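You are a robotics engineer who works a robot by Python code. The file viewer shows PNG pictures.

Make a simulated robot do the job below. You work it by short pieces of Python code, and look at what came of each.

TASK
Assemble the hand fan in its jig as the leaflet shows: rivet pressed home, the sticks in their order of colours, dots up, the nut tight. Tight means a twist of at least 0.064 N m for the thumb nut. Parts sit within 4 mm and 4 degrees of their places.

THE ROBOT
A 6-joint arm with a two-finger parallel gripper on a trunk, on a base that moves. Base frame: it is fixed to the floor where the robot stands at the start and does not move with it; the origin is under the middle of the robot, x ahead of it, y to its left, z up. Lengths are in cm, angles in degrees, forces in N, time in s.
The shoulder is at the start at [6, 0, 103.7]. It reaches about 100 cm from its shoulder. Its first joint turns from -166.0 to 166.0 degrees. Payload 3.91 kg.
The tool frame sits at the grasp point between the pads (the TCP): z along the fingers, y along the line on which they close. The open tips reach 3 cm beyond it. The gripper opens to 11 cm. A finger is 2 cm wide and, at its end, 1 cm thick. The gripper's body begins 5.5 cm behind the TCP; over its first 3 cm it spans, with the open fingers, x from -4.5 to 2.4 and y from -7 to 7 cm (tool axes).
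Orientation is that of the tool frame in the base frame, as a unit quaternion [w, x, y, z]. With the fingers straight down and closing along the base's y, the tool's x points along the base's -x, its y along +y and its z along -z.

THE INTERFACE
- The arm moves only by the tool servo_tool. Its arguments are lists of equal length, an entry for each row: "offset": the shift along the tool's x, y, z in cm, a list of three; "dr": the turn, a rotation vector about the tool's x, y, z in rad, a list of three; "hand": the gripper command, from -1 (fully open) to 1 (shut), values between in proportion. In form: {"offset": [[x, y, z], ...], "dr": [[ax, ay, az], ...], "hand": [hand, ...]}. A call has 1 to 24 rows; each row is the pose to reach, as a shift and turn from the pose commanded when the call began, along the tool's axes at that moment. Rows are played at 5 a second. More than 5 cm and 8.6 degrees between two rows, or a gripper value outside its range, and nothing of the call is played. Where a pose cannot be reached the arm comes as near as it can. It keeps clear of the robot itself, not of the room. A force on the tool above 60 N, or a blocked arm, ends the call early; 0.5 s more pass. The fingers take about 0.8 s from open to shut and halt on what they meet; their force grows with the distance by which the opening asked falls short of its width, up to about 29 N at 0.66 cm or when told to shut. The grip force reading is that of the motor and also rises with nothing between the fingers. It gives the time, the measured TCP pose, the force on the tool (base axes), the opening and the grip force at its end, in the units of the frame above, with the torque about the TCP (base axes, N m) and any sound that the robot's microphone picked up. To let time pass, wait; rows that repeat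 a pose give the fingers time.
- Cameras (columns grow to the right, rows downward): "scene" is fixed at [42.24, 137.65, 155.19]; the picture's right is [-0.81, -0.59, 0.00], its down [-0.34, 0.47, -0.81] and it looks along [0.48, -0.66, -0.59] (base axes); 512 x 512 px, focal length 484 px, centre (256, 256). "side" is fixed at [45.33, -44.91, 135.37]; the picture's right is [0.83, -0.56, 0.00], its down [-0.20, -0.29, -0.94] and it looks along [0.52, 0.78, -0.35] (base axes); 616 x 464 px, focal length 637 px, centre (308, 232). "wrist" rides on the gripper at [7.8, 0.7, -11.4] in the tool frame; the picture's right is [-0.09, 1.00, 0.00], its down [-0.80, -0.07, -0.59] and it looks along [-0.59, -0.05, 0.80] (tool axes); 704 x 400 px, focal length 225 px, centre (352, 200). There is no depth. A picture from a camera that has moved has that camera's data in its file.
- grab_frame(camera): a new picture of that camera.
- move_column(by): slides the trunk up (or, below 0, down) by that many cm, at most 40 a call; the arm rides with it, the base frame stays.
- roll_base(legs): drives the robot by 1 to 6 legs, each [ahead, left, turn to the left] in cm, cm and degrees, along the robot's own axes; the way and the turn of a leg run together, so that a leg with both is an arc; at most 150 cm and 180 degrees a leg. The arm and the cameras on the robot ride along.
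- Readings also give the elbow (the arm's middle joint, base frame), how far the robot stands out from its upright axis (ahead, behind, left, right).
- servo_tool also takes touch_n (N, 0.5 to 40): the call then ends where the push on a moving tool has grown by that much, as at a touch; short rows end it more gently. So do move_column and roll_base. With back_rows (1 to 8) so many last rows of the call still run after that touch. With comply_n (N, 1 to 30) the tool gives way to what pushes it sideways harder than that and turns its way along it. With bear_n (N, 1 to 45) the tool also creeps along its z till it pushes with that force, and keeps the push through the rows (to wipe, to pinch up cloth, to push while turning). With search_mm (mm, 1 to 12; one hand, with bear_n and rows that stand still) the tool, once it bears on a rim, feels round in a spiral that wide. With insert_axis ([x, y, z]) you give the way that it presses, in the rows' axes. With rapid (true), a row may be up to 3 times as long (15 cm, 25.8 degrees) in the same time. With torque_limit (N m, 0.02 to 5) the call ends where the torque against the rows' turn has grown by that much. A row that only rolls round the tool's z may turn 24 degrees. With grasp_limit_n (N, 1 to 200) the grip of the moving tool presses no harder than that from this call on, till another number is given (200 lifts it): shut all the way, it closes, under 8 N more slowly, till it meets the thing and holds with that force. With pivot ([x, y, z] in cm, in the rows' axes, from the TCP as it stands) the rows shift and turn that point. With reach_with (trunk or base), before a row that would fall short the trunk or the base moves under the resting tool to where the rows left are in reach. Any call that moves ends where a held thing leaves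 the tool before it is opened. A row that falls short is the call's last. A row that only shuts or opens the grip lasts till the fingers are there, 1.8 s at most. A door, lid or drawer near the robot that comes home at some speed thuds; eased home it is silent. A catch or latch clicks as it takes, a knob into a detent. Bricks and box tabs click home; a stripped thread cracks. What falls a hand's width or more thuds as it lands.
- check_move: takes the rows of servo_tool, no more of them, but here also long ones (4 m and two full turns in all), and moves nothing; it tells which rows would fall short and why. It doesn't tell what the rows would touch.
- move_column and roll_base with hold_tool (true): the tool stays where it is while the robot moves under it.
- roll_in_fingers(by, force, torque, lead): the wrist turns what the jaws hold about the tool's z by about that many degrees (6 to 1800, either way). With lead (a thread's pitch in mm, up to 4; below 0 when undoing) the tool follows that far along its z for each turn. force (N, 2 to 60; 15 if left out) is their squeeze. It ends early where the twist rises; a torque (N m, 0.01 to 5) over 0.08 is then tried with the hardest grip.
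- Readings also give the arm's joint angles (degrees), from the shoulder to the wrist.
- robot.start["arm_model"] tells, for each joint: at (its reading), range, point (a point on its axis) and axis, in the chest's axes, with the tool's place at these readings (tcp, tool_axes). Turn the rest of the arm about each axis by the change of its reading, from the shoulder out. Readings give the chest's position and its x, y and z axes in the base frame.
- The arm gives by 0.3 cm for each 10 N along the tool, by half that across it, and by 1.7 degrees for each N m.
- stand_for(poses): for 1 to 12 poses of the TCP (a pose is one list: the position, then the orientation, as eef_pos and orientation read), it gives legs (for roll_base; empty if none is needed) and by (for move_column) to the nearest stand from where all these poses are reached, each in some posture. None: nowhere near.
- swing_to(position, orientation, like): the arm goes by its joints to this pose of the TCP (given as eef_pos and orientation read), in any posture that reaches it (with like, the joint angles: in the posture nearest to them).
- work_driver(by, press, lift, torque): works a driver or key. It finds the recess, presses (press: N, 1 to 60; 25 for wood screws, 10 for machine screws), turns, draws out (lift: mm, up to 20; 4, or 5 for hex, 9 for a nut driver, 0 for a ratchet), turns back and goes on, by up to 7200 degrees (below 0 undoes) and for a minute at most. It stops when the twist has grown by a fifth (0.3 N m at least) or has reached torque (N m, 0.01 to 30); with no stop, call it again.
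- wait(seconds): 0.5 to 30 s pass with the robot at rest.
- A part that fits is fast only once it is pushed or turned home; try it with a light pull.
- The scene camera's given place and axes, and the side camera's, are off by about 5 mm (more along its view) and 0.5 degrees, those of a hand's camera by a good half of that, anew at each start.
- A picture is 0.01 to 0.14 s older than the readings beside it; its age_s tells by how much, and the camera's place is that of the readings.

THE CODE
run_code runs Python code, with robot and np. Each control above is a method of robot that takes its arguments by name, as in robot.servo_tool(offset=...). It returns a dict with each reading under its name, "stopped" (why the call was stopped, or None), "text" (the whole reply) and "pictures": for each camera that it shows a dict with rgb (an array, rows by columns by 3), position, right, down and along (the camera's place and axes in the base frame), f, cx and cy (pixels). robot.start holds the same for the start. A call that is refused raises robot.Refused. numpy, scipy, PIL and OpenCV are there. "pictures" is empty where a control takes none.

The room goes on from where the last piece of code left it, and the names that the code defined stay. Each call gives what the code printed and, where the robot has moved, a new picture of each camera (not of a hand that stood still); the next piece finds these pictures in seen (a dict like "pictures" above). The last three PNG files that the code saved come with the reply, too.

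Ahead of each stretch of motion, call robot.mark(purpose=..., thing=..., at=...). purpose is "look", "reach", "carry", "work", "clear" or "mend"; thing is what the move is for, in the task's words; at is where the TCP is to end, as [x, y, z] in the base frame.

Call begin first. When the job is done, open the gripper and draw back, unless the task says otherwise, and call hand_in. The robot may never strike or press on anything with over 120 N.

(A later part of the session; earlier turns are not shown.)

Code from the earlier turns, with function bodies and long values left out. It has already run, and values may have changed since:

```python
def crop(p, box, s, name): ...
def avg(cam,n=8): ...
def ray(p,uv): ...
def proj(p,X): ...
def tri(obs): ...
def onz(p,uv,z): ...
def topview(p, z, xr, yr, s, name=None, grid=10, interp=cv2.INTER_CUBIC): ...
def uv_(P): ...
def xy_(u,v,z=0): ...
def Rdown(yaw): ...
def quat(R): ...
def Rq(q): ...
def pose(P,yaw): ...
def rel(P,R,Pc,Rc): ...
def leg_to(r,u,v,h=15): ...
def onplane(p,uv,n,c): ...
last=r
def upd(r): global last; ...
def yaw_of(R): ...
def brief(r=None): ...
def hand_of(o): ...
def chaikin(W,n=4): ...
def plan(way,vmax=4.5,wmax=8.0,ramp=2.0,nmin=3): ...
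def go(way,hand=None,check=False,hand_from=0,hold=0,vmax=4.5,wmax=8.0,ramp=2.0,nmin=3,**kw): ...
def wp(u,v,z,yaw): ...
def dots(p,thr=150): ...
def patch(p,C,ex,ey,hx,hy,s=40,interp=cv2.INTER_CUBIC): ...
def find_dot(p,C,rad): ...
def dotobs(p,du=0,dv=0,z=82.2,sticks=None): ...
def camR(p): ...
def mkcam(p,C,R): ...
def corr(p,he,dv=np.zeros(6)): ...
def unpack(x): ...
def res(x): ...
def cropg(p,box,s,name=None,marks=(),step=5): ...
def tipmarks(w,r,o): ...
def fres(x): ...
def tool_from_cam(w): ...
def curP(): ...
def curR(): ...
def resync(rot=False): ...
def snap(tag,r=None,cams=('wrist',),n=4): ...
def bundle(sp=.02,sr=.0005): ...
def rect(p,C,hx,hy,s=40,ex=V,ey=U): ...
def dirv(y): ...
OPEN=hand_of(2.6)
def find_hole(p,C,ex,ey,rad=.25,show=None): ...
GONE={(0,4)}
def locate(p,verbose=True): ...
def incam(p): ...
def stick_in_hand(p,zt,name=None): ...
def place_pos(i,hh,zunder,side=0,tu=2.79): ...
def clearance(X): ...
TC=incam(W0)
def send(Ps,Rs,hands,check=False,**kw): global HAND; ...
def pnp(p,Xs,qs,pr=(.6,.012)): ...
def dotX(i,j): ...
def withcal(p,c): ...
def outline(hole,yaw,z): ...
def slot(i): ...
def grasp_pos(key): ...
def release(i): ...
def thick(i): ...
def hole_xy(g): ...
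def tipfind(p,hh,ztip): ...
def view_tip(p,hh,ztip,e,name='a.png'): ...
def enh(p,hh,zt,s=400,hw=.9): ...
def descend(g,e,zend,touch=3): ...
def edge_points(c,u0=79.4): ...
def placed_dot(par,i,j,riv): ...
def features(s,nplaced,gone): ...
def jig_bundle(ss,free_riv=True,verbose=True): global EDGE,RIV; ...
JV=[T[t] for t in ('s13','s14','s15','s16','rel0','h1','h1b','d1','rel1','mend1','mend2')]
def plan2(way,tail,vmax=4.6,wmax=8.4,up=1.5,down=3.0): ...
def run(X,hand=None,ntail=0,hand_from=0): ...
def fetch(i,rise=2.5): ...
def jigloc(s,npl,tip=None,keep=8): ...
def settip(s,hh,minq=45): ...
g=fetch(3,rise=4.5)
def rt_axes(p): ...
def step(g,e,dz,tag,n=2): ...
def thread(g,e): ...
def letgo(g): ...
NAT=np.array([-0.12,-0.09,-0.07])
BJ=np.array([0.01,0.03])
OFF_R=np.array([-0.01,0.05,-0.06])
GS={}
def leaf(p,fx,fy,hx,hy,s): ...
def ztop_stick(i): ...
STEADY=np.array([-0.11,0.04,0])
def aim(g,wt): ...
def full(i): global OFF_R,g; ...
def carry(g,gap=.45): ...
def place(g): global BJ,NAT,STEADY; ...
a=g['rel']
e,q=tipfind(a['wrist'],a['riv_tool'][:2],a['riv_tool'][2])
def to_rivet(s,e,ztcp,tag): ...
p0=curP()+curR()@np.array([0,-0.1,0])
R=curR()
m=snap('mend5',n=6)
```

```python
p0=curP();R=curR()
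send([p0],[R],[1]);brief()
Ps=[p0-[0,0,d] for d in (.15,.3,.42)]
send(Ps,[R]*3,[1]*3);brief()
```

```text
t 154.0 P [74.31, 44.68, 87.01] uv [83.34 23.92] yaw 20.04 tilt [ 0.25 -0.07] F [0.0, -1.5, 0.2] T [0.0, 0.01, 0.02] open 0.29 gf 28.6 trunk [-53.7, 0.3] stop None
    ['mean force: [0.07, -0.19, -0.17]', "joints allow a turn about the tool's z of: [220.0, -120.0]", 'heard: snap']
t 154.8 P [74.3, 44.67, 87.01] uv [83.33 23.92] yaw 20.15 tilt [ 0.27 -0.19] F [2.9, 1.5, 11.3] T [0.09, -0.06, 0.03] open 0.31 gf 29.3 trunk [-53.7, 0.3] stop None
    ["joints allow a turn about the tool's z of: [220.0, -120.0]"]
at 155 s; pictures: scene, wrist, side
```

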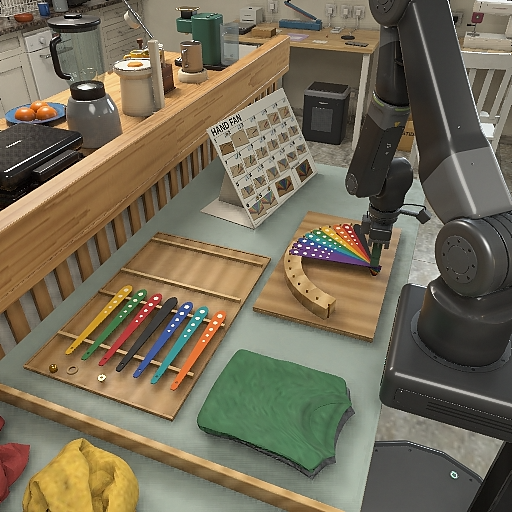

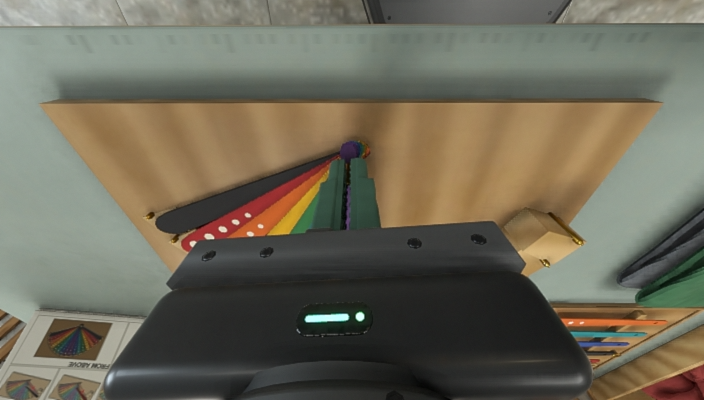

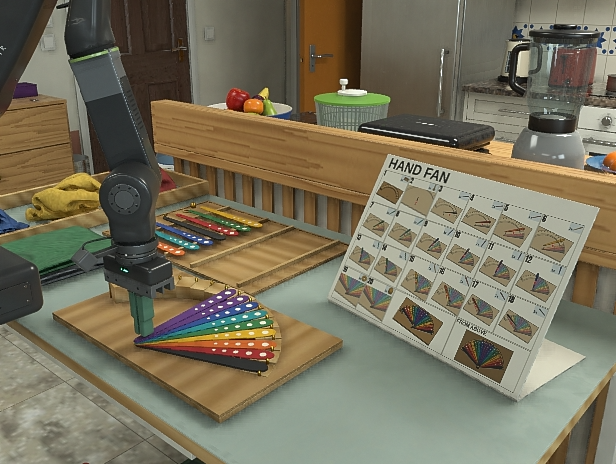

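```python
ZST=-0.06
def dzto(g,below):
    """descent that leaves the tip `below` under the stick's top face once the arm has settled"""
    oz=g['last']['true'][0][2]-curP()[2];return g['ztip']-g['zt']-below-.8*(oz-ZST)
def thread(g,e):
    s=step(g,e,max(.03,dzto(g,.06)),'t%d'%g['i'])
    assert 'heard' not in last['text']
    e,q=g['seen']
    if q>60 and np.linalg.norm(e-g['e'])<.07: s['f']['tip']=proj(TC,np.r_[g['hh']+e,g['ztip']])
    assert np.linalg.norm(g['e']+BJ)<.11 and g['ztip']-g['zt']<.22
def place(g):
    global NAT,BJ,STEADY,ZST
    i=g['i'];assert np.abs(g['e']).max()<.45 and abs(g['shift'])<.05 and g['ztip']-g['zt']-.2>.1
    NAT=.6*NAT+.4*g['nat']
    step(g,aim(g,.85),max(0.05,dzto(g,.33)),'h%db'%i)
    if np.linalg.norm(g['e']+BJ)>.12:
        step(g,aim(g,.5),0.02,'h%dc'%i,n=1)
        assert np.linalg.norm(g['e']+BJ)<.11
    thread(g,aim(g,.6))
    o=g['last']['true'][0]-curP();STEADY=.5*STEADY+.5*o*[1,1,0];ZST=.7*ZST+.3*o[2]
    letgo(g)
    a=g['rel'];e,q=tipfind(a['wrist'],a['riv_tool'][:2],a['riv_tool'][2])
    if q>50 and np.linalg.norm(e-BJ)<.07: BJ=.5*BJ+.5*e
    print('   BJ',BJ,'NAT',NAT,'STEADY',STEADY,ZST)
def full(i,rise=2.5):
    global g,OFF_R
    g=fetch(i,rise);GS[i]=g;OFF_R=.65*OFF_R+.35*g['off']
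    assert 2.3<g['zt']<2.8 and 1.45<last['opening']<1.75 and abs(g['C'][1])<.2
    carry(g);place(g)
BJ=np.array([-0.003,0.01]);STEADY=np.array([-0.125,0.0,0]);YAWC=0.0
robot.mark(purpose='clear',thing='rivet',at=(curP()+[0,0,5]).tolist())
send([curP()],[curR()],[OPEN]);brief();assert 'heard' not in last['text']
full(9,rise=3.8)
```

```text
t 156.2 P [74.32, 44.67, 86.99] uv [83.35 23.91] yaw 20.04 tilt [0. 0.] F [0.0, 0.4, 0.5] T [-0.05, -0.01, 0.0] open 2.61 gf 0.1 trunk [-53.7, 0.3] stop None
    ['mean force: [0.07, -0.05, 1.11]', "joints allow a turn about the tool's z of: [220.0, -120.0]"]
   rows 18
t 161.3 P [98.81, 94.44, 84.16] uv [119.89  65.65] yaw -75.30 tilt [ 0.34 -0.12] F [0.6, 0.0, 0.2] T [-0.05, -0.03, -0.03] open 1.57 gf 29.6 trunk [-53.7, 0.3] stop None
    ['mean force: [0.09, 0.38, -0.12]', "joints allow a turn about the tool's z of: [60.0, -280.0]"]
   g9 read-cmd [-0.21 -0.    0.07] cam-cmd [-0.19  0.17 -0.01] rot read [-0.12 -0.34  0.11] rot cam [-0.09 -0.29 -0.04]
   locate 8 [ 0.07 -0.1  -0.04] [0.05 0.04 0.02] med 0.21
   true-cmd [-0.13  0.09 -0.06] yaw err -0.02 tilt [ 0.25 -0.04] zt 2.50
   hole in hand [ 5.727 -0.067  2.501] r 0.278 axis slope -0.66 deg mid at hole -0.060 at 0 0.006 dw 0.031 42
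   rows 19 clear (np.float64(17.5), np.float64(120.0))
t 166.2 P [79.36, 47.37, 89.01] uv [88.92 25.22] yaw 27.88 tilt [0.19 0.17] F [-0.9, 0.2, -0.5] T [0.02, -0.03, 0.0] open 1.56 gf 28.9 trunk [-53.7, 0.3] stop None
    ["joints allow a turn about the tool's z of: [220.0, -120.0]"]
   joints [39.8, 47.1, 0.0, 112.2, 0.4, 20.6, -52.6]
   h9 read-cmd [-0.13 -0.01  0.07] cam-cmd [-0.19 -0.07  0.06] rot read [ 0.17 -0.19  0.06] rot cam [ 0.2  -0.   -0.08]
   hole in hand [ 5.726 -0.056  2.501] r 0.283 axis slope -0.63 deg mid at hole -0.051 at 0 0.012 dw -0.002 42
   jig h9 n 0 15 29 true-cmd [-0.14 -0.02 -0.01] rot [ 0.11  0.01 -0.13] rivet in tool [ 5.712 -0.079  3.218]
   error r,t,z [-0.1  -0.1  -0.01] yaw vs slot -0.69
   tip rel. hole: seen [-0.01 -0.06] score 44  by jig [-0.02  -0.016] stick shift 0.009
t 167.1 P [79.47, 47.39, 88.8] uv [89.03 25.21] yaw 27.88 tilt [0.19 0.17] F [-0.5, -0.1, -0.5] T [-0.02, 0.03, 0.04] open 1.56 gf 29.5 trunk [-53.7, 0.3] stop None
    ["joints allow a turn about the tool's z of: [220.0, -120.0]"]
   h9b read-cmd [-0.03  0.02  0.21] cam-cmd [-0.07  0.    0.16] rot read [ 0.17 -0.19  0.06] rot cam [ 0.09 -0.1  -0.08]
   jig h9b n 0 14 29 true-cmd [-0.11 -0.09  0.01] rot [ 0.09 -0.03 -0.16] rivet in tool [5.708 0.01  2.89 ]
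   tip rel. hole: seen [0.02 0.02] score 47  by jig [-0.024  0.074] tip above top -0.39 [39.9, 47.7, 0.0, 111.9, 0.5, 20.2, -52.8]
t 167.7 P [79.27, 47.38, 88.49] uv [88.83 25.25] yaw 27.88 tilt [0.19 0.17] F [0.1, -0.7, -0.2] T [-0.01, -0.03, 0.03] open 1.56 gf 28.6 trunk [-53.7, 0.3] stop None
    ["joints allow a turn about the tool's z of: [220.0, -120.0]"]
   t9 read-cmd [-0.22 -0.02  0.17] cam-cmd [-0.2   0.06 -0.02] rot read [ 0.17 -0.19  0.06] rot cam [ 0.08 -0.05 -0.1 ]
   jig t9 n 0 14 29 true-cmd [-0.11 -0.05 -0.03] rot [ 0.09 -0.06 -0.11] rivet in tool [ 5.737 -0.052  2.574]
   tip rel. hole: seen [-0.03  0.02] score 105  by jig [0.005 0.011] tip above top -0.07 [39.9, 48.2, 0.0, 112.1, 0.5, 19.6, -52.8]
t 168.5 P [79.3, 47.39, 88.45] uv [88.86 25.25] yaw 27.88 tilt [0.19 0.17] F [0.0, -0.5, 0.1] T [-0.01, 0.02, 0.02] open 2.58 gf 0.0 trunk [-53.7, 0.3] stop None
    ['mean force: [0.26, -0.04, -0.09]', "joints allow a turn about the tool's z of: [220.0, -120.0]"]
   rel9 read-cmd [-0.19 -0.01  0.13] cam-cmd [-0.17  0.07 -0.05] rot read [ 0.17 -0.19  0.06] rot cam [ 0.14  0.02 -0.11]
   jig rel9 n 0 14 28 true-cmd [-0.14 -0.05 -0.1 ] rot [ 0.13  0.   -0.18] rivet in tool [ 5.708 -0.078  2.511]
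   tip vs home [-0.01  0.  ] 83 stick [ 0.006  0.006 -0.195 -0.001 -0.006]
   BJ [-0.007  0.005] NAT [-0.077 -0.131 -0.054] STEADY [-0.118 -0.025  0.   ] -0.050862535251543585
at 169 s; pictures: scene, wrist, side, a.png, b.png
```

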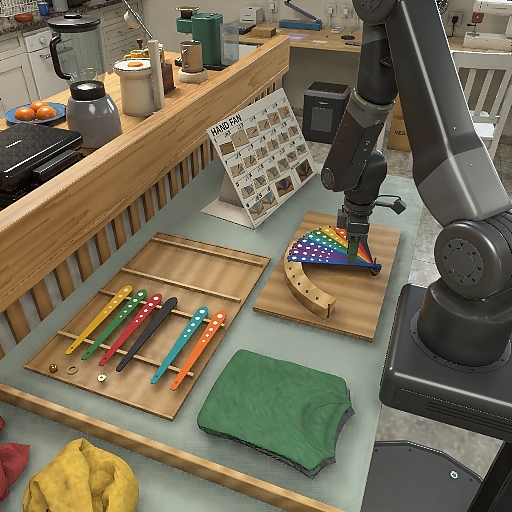

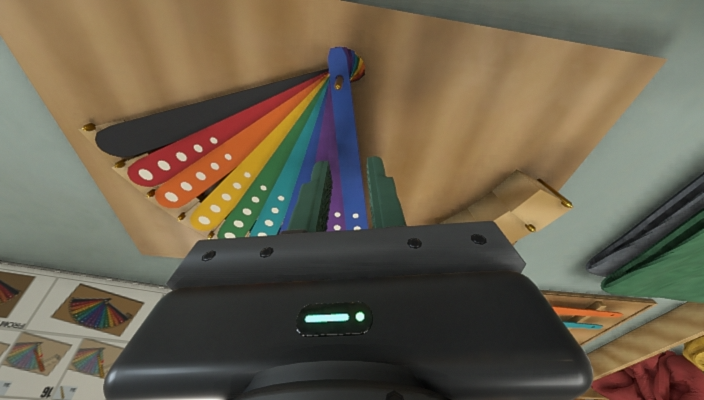

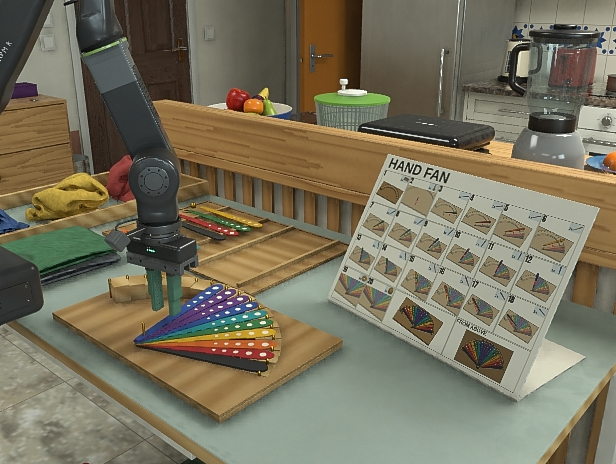

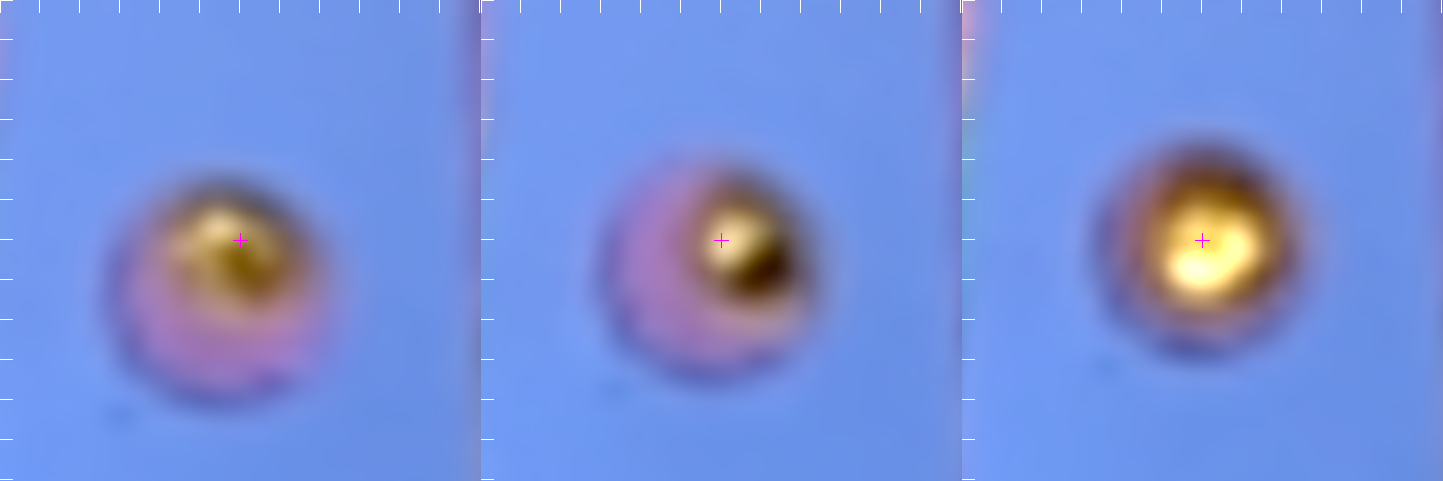

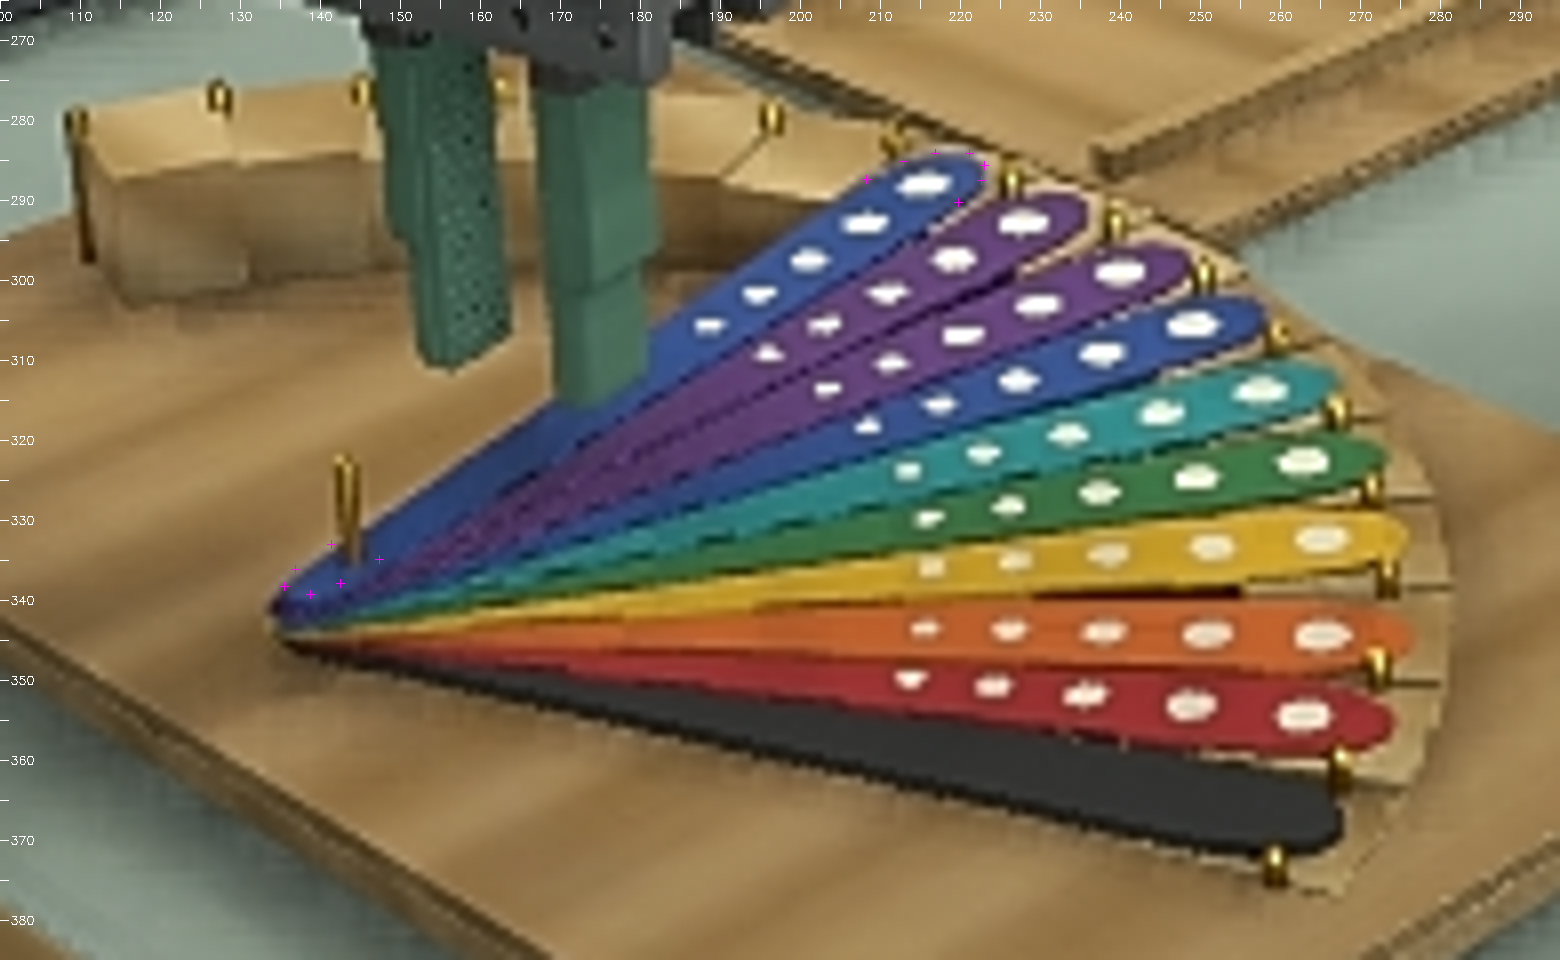

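```python
YAWC=0.1
full(10)
```

```text
rows 18
t 173.9 P [95.11, 93.53, 84.21] uv [116.08  65.73] yaw -75.05 tilt [ 0.04 -0.32] F [-0.2, -1.3, 2.3] T [-0.03, 0.02, -0.04] open 1.61 gf 28.8 trunk [-53.7, 0.3] stop None
    ['mean force: [-0.44, -0.11, -0.01]', "joints allow a turn about the tool's z of: [60.0, -280.0]"]
   g10 read-cmd [-0.14  0.    0.1 ] cam-cmd [-0.22  0.03 -0.1 ] rot read [-0.32 -0.04  0.2 ] rot cam [-0.15 -0.15 -0.1 ]
   locate 11 [ 0.16 -0.04  0.03] [0.05 0.05 0.11] med 0.19
   true-cmd [-0.05  0.01 -0.08] yaw err 0.01 tilt [ 0.1 -0.1] zt 2.50
   hole in hand [5.878 0.    2.499] r 0.265 axis slope -0.15 deg mid at hole 0.004 at 0 0.019 dw 0.023 42
   rows 20 clear (np.float64(20.5), np.float64(116.7))
t 179.0 P [78.91, 48.22, 89.09] uv [88.7  26.15] yaw 37.56 tilt [-0.22 -0.07] F [1.2, 0.2, -0.1] T [-0.01, 0.01, -0.03] open 1.61 gf 29.0 trunk [-53.7, 0.3] stop None
    ["joints allow a turn about the tool's z of: [230.0, -110.0]"]
   joints [38.6, 47.0, 0.0, 113.5, -0.5, 19.6, -60.4]
   h10 read-cmd [-0.21 -0.03  0.18] cam-cmd [-0.07 -0.04 -0.02] rot read [-0.07  0.22  0.06] rot cam [-0.17  0.27 -0.11]
   hole in hand [5.871 0.005 2.499] r 0.274 axis slope 0.17 deg mid at hole 0.001 at 0 -0.016 dw 0.020 42
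   jig h10 n 0 18 32 true-cmd [-0.09 -0.08 -0.12] rot [-0.18  0.32 -0.14] rivet in tool [5.86  0.051 3.121]
   error r,t,z [-0.03 -0.12 -0.12] yaw vs slot -0.03
   tip rel. hole: seen [-0.01 -0.01] score 37  by jig [-0.023  0.049] stick shift -0.003
t 179.7 P [78.99, 48.33, 88.62] uv [88.81 26.24] yaw 37.56 tilt [-0.22 -0.07] F [0.5, 0.4, 0.2] T [-0.03, -0.02, 0.0] open 1.61 gf 28.9 trunk [-53.7, 0.3] stop None
    ["joints allow a turn about the tool's z of: [230.0, -110.0]"]
   h10b read-cmd [-0.14  0.07  0.06] cam-cmd [-0.05  0.04  0.02] rot read [-0.07  0.22  0.06] rot cam [-0.18  0.33 -0.06]
   jig h10b n 0 18 32 true-cmd [-0.09 -0.03 -0.03] rot [-0.17  0.36 -0.16] rivet in tool [5.914 0.009 2.865]
   tip rel. hole: seen [ 0.01 -0.01] score 44  by jig [0.031 0.007] tip above top -0.37 [38.6, 47.6, 0.0, 113.4, -0.5, 19.1, -60.3]
t 180.4 P [78.99, 48.25, 88.44] uv [88.79 26.16] yaw 37.56 tilt [-0.22 -0.07] F [0.2, 0.4, -0.4] T [0.01, 0.0, -0.01] open 1.61 gf 29.0 trunk [-53.7, 0.3] stop None
    ["joints allow a turn about the tool's z of: [230.0, -110.0]"]
   t10 read-cmd [-0.14 -0.    0.17] cam-cmd [-0.08 -0.   -0.01] rot read [-0.07  0.22  0.06] rot cam [-0.04  0.31 -0.05]
   jig t10 n 0 18 31 true-cmd [-0.14 -0.07 -0.12] rot [-0.09  0.33 -0.15] rivet in tool [5.842 0.01  2.474]
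   tip rel. hole: seen [-0.05 -0.01] score 121  by jig [-0.041  0.008] tip above top 0.02 [38.6, 48.2, 0.0, 113.3, -0.5, 18.6, -60.4]
t 181.7 P [78.99, 48.24, 88.46] uv [88.78 26.15] yaw 37.45 tilt [ 0.04 -0.47] F [0.2, -0.3, 0.0] T [-0.02, 0.0, 0.03] open 2.59 gf 0.2 trunk [-53.7, 0.3] stop None
    ['mean force: [0.0, -0.16, -0.05]', "joints allow a turn about the tool's z of: [230.0, -110.0]"]
   rel10 read-cmd [-0.14 -0.01  0.19] cam-cmd [-0.23 -0.03 -0.15] rot read [-0.47 -0.04 -0.05] rot cam [-0.54  0.07 -0.16]
   jig rel10 n 0 18 32 true-cmd [-0.12 -0.06 -0.14] rot [-0.47  0.06 -0.15] rivet in tool [5.858 0.034 2.455]
   tip vs home [0. 0.] 85 stick [ 0.006  0.004 -0.031  0.015  0.004]
   BJ [-0.003  0.003] NAT [-0.058 -0.125 -0.08 ] STEADY [-0.129 -0.047  0.   ] -0.07295388172362609
at 182 s; pictures: scene, wrist, side, a.png, b.png
```

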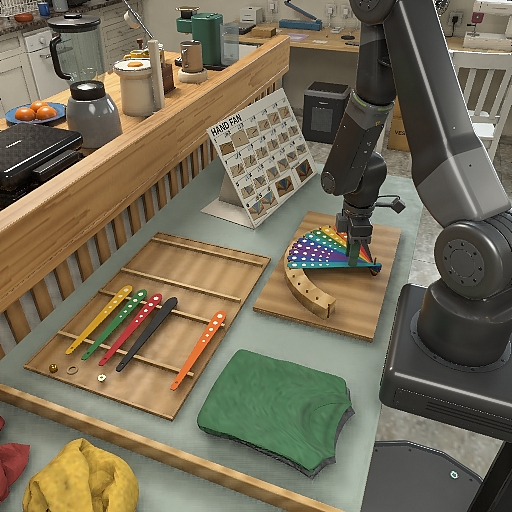

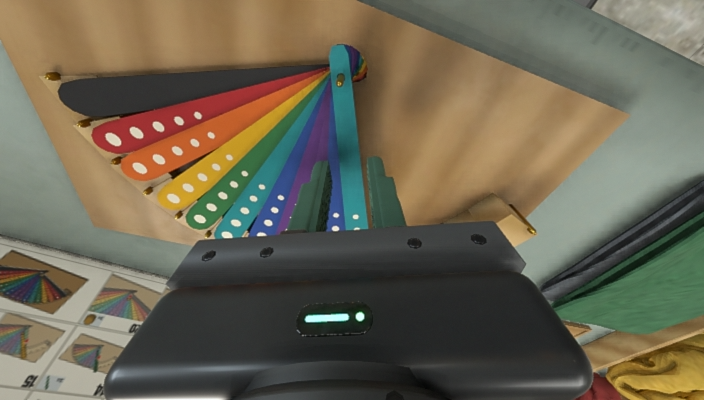

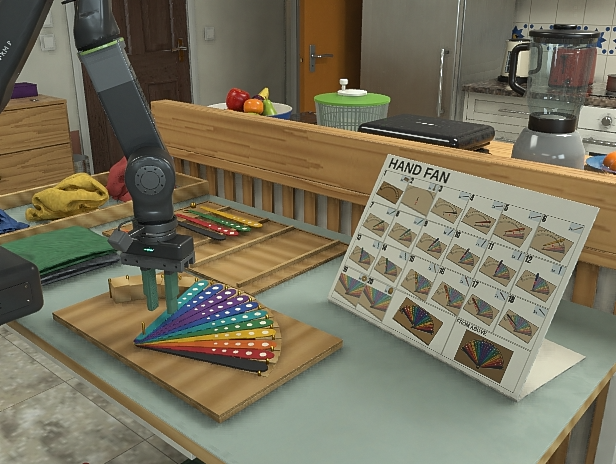

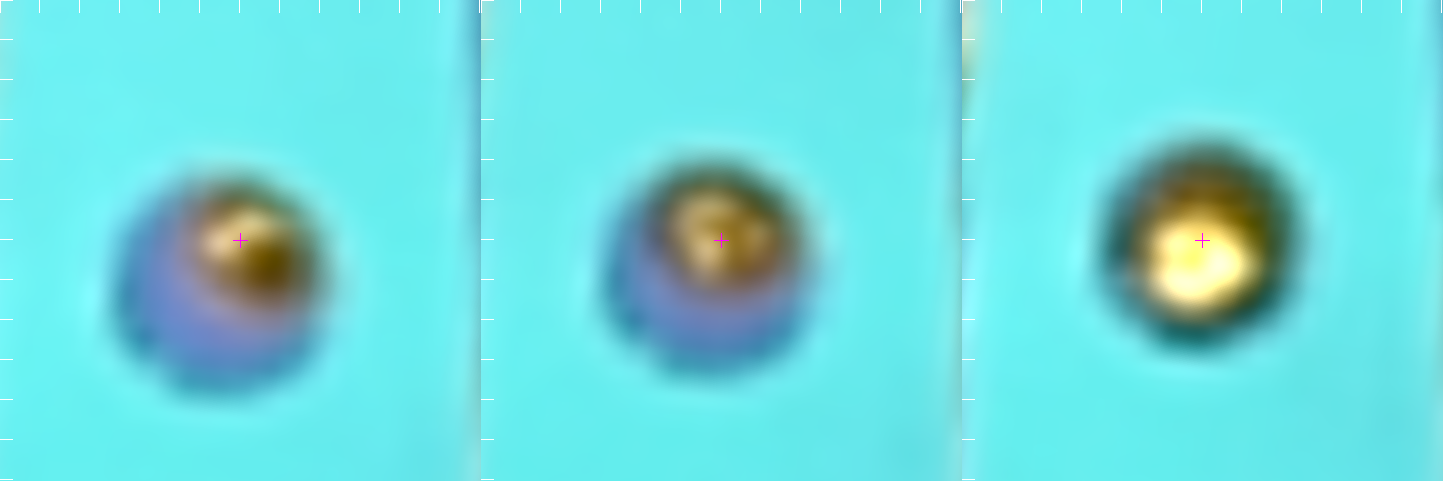

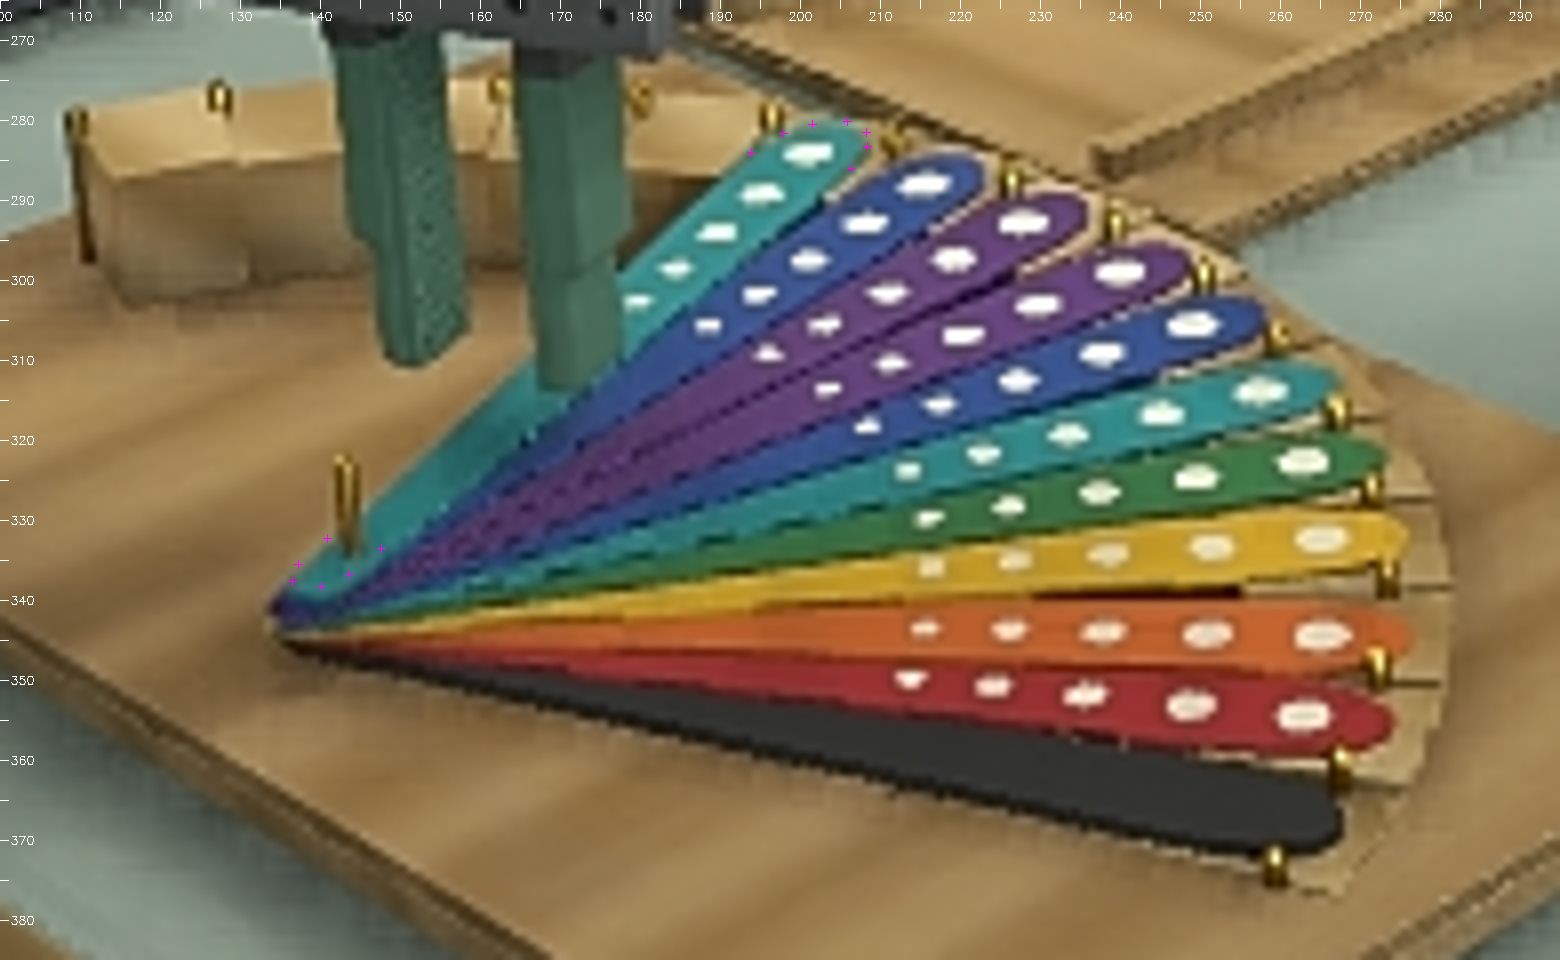

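```python
full(11)
```

```text
rows 19
t 187.2 P [110.52, 97.66, 84.28] uv [132.03  65.73] yaw -75.30 tilt [ 0.13 -0.39] F [0.1, -0.5, 0.6] T [-0.04, -0.02, 0.02] open 1.56 gf 28.3 trunk [-53.7, 0.3] stop None
    ['mean force: [-0.2, 0.19, -0.08]', "joints allow a turn about the tool's z of: [60.0, -270.0]"]
   g11 read-cmd [-0.1   0.19  0.15] cam-cmd [-0.17  0.21 -0.07] rot read [-0.39 -0.13 -0.01] rot cam [-0.28 -0.1  -0.14]
   locate 5 [ 0.18 -0.09  0.05] [-0.03 -0.01 -0.01] med 0.14
   true-cmd [ 0.01  0.11 -0.01] yaw err -0.15 tilt [ 0.11 -0.32] zt 2.58
   hole in hand [5.735 0.011 2.584] r 0.278 axis slope 0.03 deg mid at hole 0.024 at 0 0.021 dw 0.012 42
   rows 21 clear (np.float64(22.0), np.float64(132.0))
t 192.5 P [78.28, 48.84, 89.1] uv [88.25 26.92] yaw 46.77 tilt [0.06 0.15] F [-0.3, 0.0, -0.8] T [-0.01, 0.0, -0.04] open 1.56 gf 29.1 trunk [-53.7, 0.3] stop None
    ["joints allow a turn about the tool's z of: [240.0, -100.0]"]
   joints [38.4, 46.6, 0.0, 114.9, 0.4, 18.4, -70.2]
   h11 read-cmd [-0.13 -0.01  0.08] cam-cmd [-0.1  -0.08 -0.1 ] rot read [ 0.15 -0.06  0.14] rot cam [-0.08 -0.12 -0.  ]
   hole in hand [5.728 0.006 2.584] r 0.282 axis slope 0.17 deg mid at hole 0.012 at 0 -0.004 dw 0.003 42
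   jig h11 n 0 20 37 true-cmd [-0.06 -0.12 -0.15] rot [-0.03  0.   -0.12] rivet in tool [5.739 0.116 3.169]
   error r,t,z [ 0.02 -0.13 -0.15] yaw vs slot 0.13
   tip rel. hole: seen [0.01 0.07] score 27  by jig [-0.001  0.099] stick shift -0.012
t 193.2 P [78.44, 48.78, 88.74] uv [88.39 26.82] yaw 46.77 tilt [0.06 0.15] F [0.8, -0.1, -0.3] T [0.01, 0.02, 0.0] open 1.56 gf 28.6 trunk [-53.7, 0.3] stop None
    ["joints allow a turn about the tool's z of: [240.0, -100.0]"]
   h11b read-cmd [ 0.04 -0.08  0.03] cam-cmd [-0.11 -0.02  0.05] rot read [ 0.15 -0.06  0.14] rot cam [ 0.15 -0.16 -0.07]
   jig h11b n 0 20 37 true-cmd [-0.05 -0.09 -0.07] rot [ 0.01 -0.07 -0.09] rivet in tool [5.772 0.087 2.926]
   tip rel. hole: seen [0.05 0.06] score 11  by jig [0.032 0.07 ] tip above top -0.34 [38.3, 47.0, 0.0, 114.8, 0.5, 18.0, -70.2]
t 193.9 P [78.22, 48.94, 88.49] uv [88.22 27.03] yaw 46.77 tilt [0.06 0.15] F [0.2, 0.0, 0.2] T [0.01, -0.02, -0.01] open 1.56 gf 29.2 trunk [-53.7, 0.3] stop None
    ["joints allow a turn about the tool's z of: [240.0, -100.0]"]
   t11 read-cmd [-0.16  0.08  0.06] cam-cmd [-0.01 -0.11  0.  ] rot read [ 0.15 -0.06  0.14] rot cam [ 0.08 -0.04 -0.07]
   jig t11 n 0 20 37 true-cmd [-0.06 -0.04 -0.07] rot [ 0.05 -0.04 -0.11] rivet in tool [5.789 0.024 2.641]
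   tip rel. hole: seen [0.04 0.  ] score 81  by jig [0.049 0.006] tip above top -0.06 [38.3, 47.5, 0.0, 114.9, 0.5, 17.5, -70.1]
t 194.7 P [78.29, 48.99, 88.38] uv [88.3  27.06] yaw 46.77 tilt [0.06 0.15] F [0.7, -0.6, 0.7] T [0.03, 0.03, 0.02] open 2.59 gf 0.0 trunk [-53.7, 0.3] stop None
    ['mean force: [-0.05, 0.3, 0.12]', "joints allow a turn about the tool's z of: [240.0, -100.0]"]
   rel11 read-cmd [-0.09  0.13 -0.05] cam-cmd [ 0.04  0.07 -0.01] rot read [ 0.15 -0.06  0.14] rot cam [ 0.06 -0.06  0.  ]
   jig rel11 n 0 19 37 true-cmd [-0.03 -0.   -0.15] rot [ 0.07  0.   -0.09] rivet in tool [5.834 0.02  2.562]
   tip vs home [ 0.   -0.01] 63 stick [0.003 0.003 0.026 0.009 0.002]
   BJ [-0.002 -0.004] NAT [-0.027 -0.127 -0.107] STEADY [-0.093 -0.043  0.   ] -0.07350920030137872
at 195 s; pictures: scene, wrist, side, a.png, b.png
```

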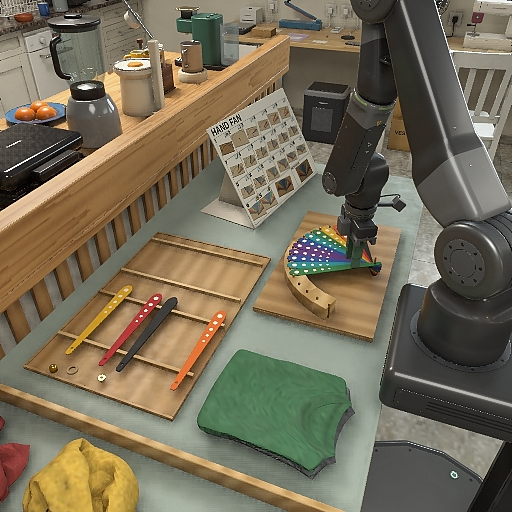

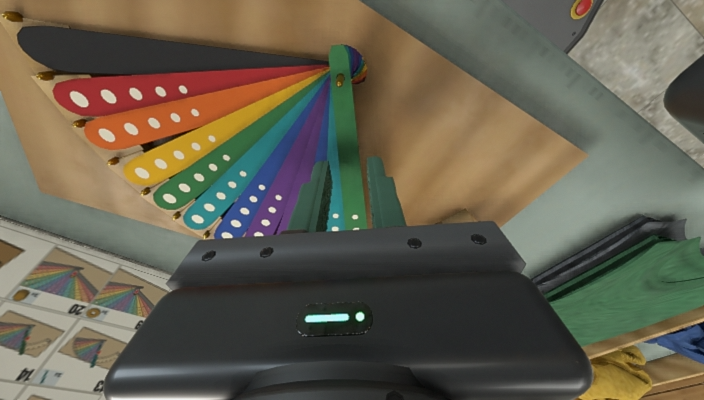

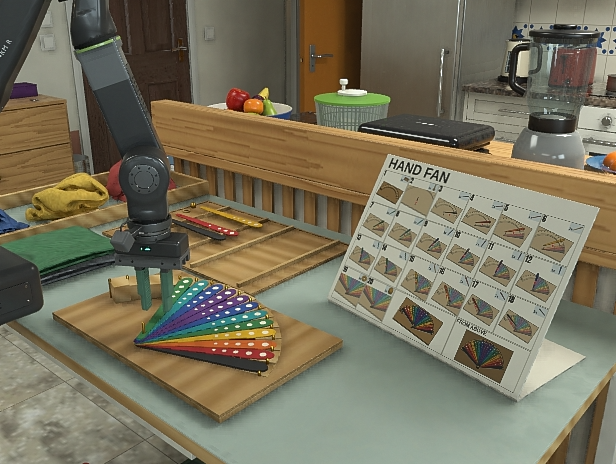

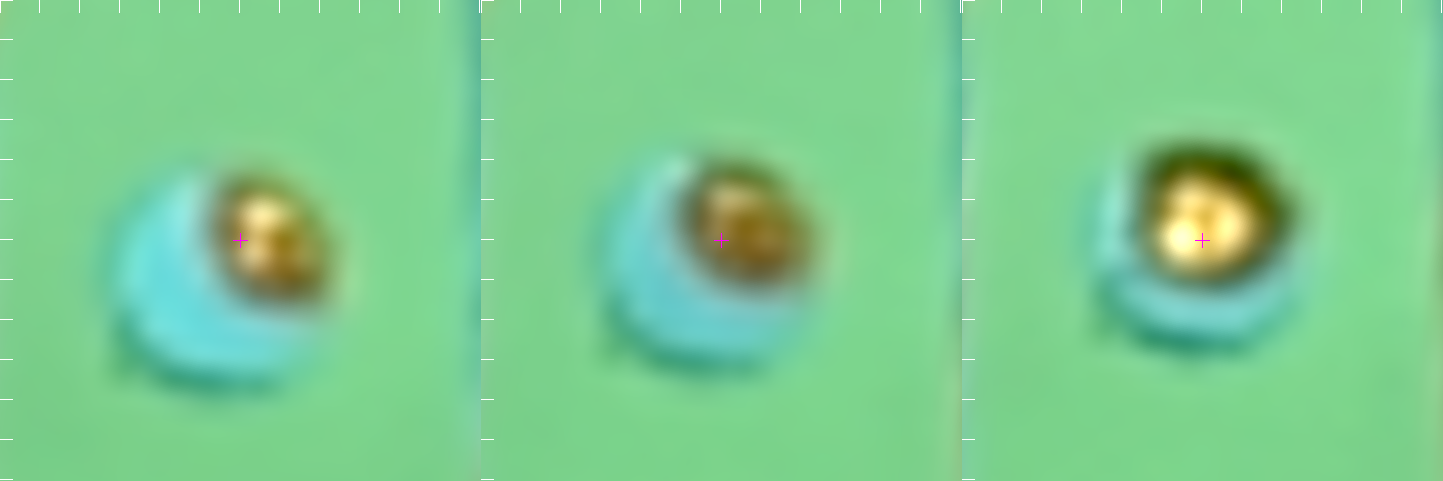

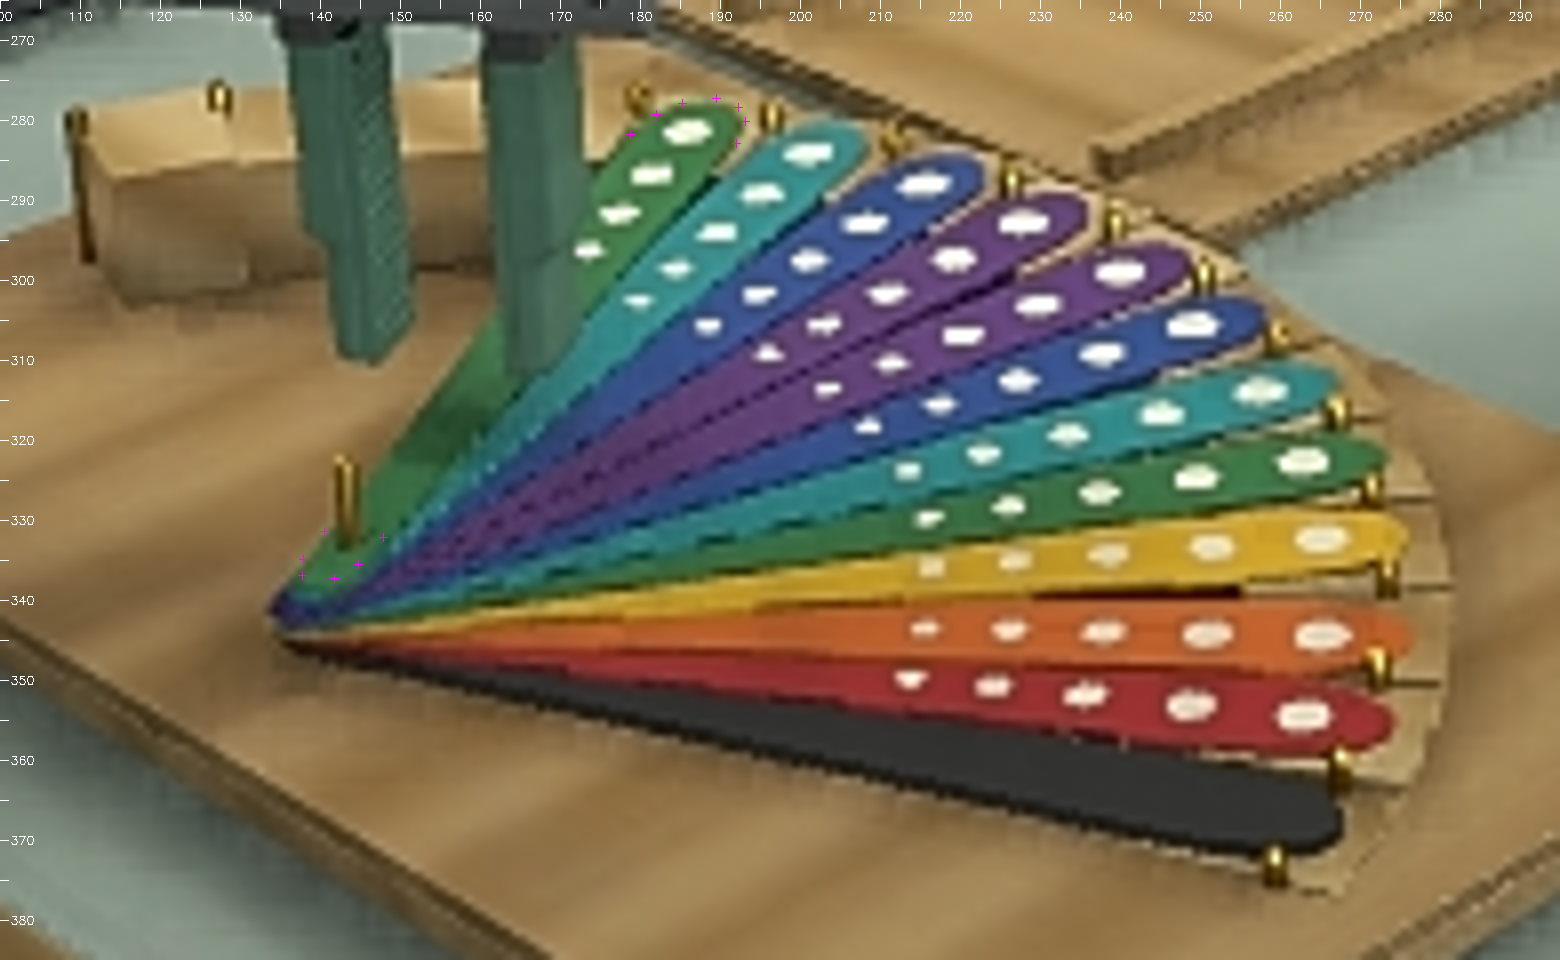

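```python
full(12)
```

```text
rows 20
t 200.6 P [114.13, 98.3, 84.07] uv [135.68  65.41] yaw -75.05 tilt [ 0.2 -0.3] F [-0.3, 0.6, 0.4] T [0.03, 0.04, 0.0] open 1.61 gf 28.6 trunk [-53.7, 0.3] stop None
    ['mean force: [-0.12, -0.02, 0.01]', "joints allow a turn about the tool's z of: [60.0, -270.0]"]
   g12 read-cmd [-0.27 -0.16 -0.05] cam-cmd [-0.14 -0.03 -0.23] rot read [-0.3  -0.2   0.23] rot cam [-0.12 -0.07  0.04]
   locate 6 [ 0.08 -0.05 -0.02] [ 0.01 -0.01  0.01] med 0.19
   true-cmd [-0.06 -0.08 -0.25] yaw err 0.05 tilt [ 0.09 -0.1 ] zt 2.33
   hole in hand [ 5.932 -0.039  2.333] r 0.262 axis slope -0.39 deg mid at hole -0.036 at 0 0.004 dw 0.030 42
   rows 22 clear (np.float64(24.3), np.float64(135.9))
t 206.1 P [77.63, 49.58, 88.83] uv [87.82 27.8 ] yaw 55.28 tilt [ 0.05 -0.1 ] F [-0.4, 0.0, -0.3] T [-0.04, 0.02, 0.0] open 1.61 gf 29.1 trunk [-53.7, 0.3] stop None
    ["joints allow a turn about the tool's z of: [250.0, -90.0]"]
   joints [37.4, 46.7, 0.0, 116.4, 0.1, 16.8, -77.4]
   h12 read-cmd [-0.16  0.01  0.03] cam-cmd [-0.    0.16 -0.02] rot read [-0.1  -0.05  0.13] rot cam [-0.02  0.02  0.03]
   hole in hand [ 5.925 -0.043  2.333] r 0.257 axis slope -0.09 deg mid at hole -0.034 at 0 -0.024 dw 0.027 42
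   jig h12 n 0 20 42 true-cmd [-0.01  0.04 -0.14] rot [-0.09  0.05 -0.13] rivet in tool [ 6.049 -0.014  2.959]
   error r,t,z [-0.03  0.03 -0.14] yaw vs slot -0.36
   tip rel. hole: seen [0.18 0.14] score 30  by jig [0.111 0.023] stick shift 0.003
t 206.9 P [77.67, 49.57, 88.6] uv [87.85 27.78] yaw 55.28 tilt [ 0.15 -0.05] F [0.0, 0.2, 0.1] T [0.02, -0.02, -0.03] open 1.61 gf 28.4 trunk [-53.7, 0.3] stop None
    ["joints allow a turn about the tool's z of: [250.0, -90.0]"]
   h12b read-cmd [-0.11  0.01  0.15] cam-cmd [ 0.05  0.07 -0.15] rot read [-0.05 -0.15  0.13] rot cam [-0.   -0.04 -0.04]
   jig h12b n 0 20 41 true-cmd [-0.06 -0.05 -0.1 ] rot [-0.06 -0.02 -0.13] rivet in tool [ 5.936 -0.004  2.643]
   tip rel. hole: seen [0.24 0.  ] score 21  by jig [-0.001  0.034] tip above top -0.31 [37.5, 47.3, 0.0, 116.4, 0.2, 16.2, -77.6]
t 207.6 P [77.66, 49.6, 88.38] uv [87.85 27.81] yaw 55.28 tilt [ 0.15 -0.05] F [-0.7, 0.7, -0.2] T [0.0, 0.03, 0.05] open 1.61 gf 29.1 trunk [-53.7, 0.3] stop None
    ["joints allow a turn about the tool's z of: [250.0, -90.0]"]
   t12 read-cmd [-0.12  0.02  0.21] cam-cmd [ 0.05 -0.07 -0.14] rot read [-0.05 -0.15  0.13] rot cam [ 0.02 -0.06 -0.09]
   jig t12 n 0 20 41 true-cmd [-0.03 -0.07 -0.05] rot [-0.06 -0.03 -0.11] rivet in tool [5.947 0.029 2.417]
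   tip rel. hole: seen [0.   0.04] score 68  by jig [0.01  0.067] tip above top -0.08 [37.6, 47.7, 0.0, 116.3, 0.2, 15.8, -77.8]
t 208.4 P [77.7, 49.63, 88.36] uv [87.9  27.83] yaw 55.28 tilt [ 0.05 -0.1 ] F [0.8, -0.3, -0.2] T [0.04, -0.01, -0.02] open 2.62 gf 0.2 trunk [-53.7, 0.3] stop None
    ['mean force: [0.22, 0.25, 0.05]', "joints allow a turn about the tool's z of: [250.0, -90.0]"]
   rel12 read-cmd [-0.08  0.05  0.19] cam-cmd [ 0.09 -0.04 -0.15] rot read [-0.1  -0.05  0.13] rot cam [ 0.06  0.   -0.11]
   jig rel12 n 0 20 40 true-cmd [-0.02 -0.08 -0.13] rot [ 0.02  0.05 -0.13] rivet in tool [5.944 0.032 2.338]
   tip vs home [ 0.02 -0.01] 37 stick [ 0.004  0.002 -0.216  0.008  0.002]
   BJ [-0.002 -0.004] NAT [-0.028 -0.065 -0.121] STEADY [-0.06  -0.059  0.   ] -0.06771221945161396
at 208 s; pictures: scene, wrist, side, a.png, b.png
```

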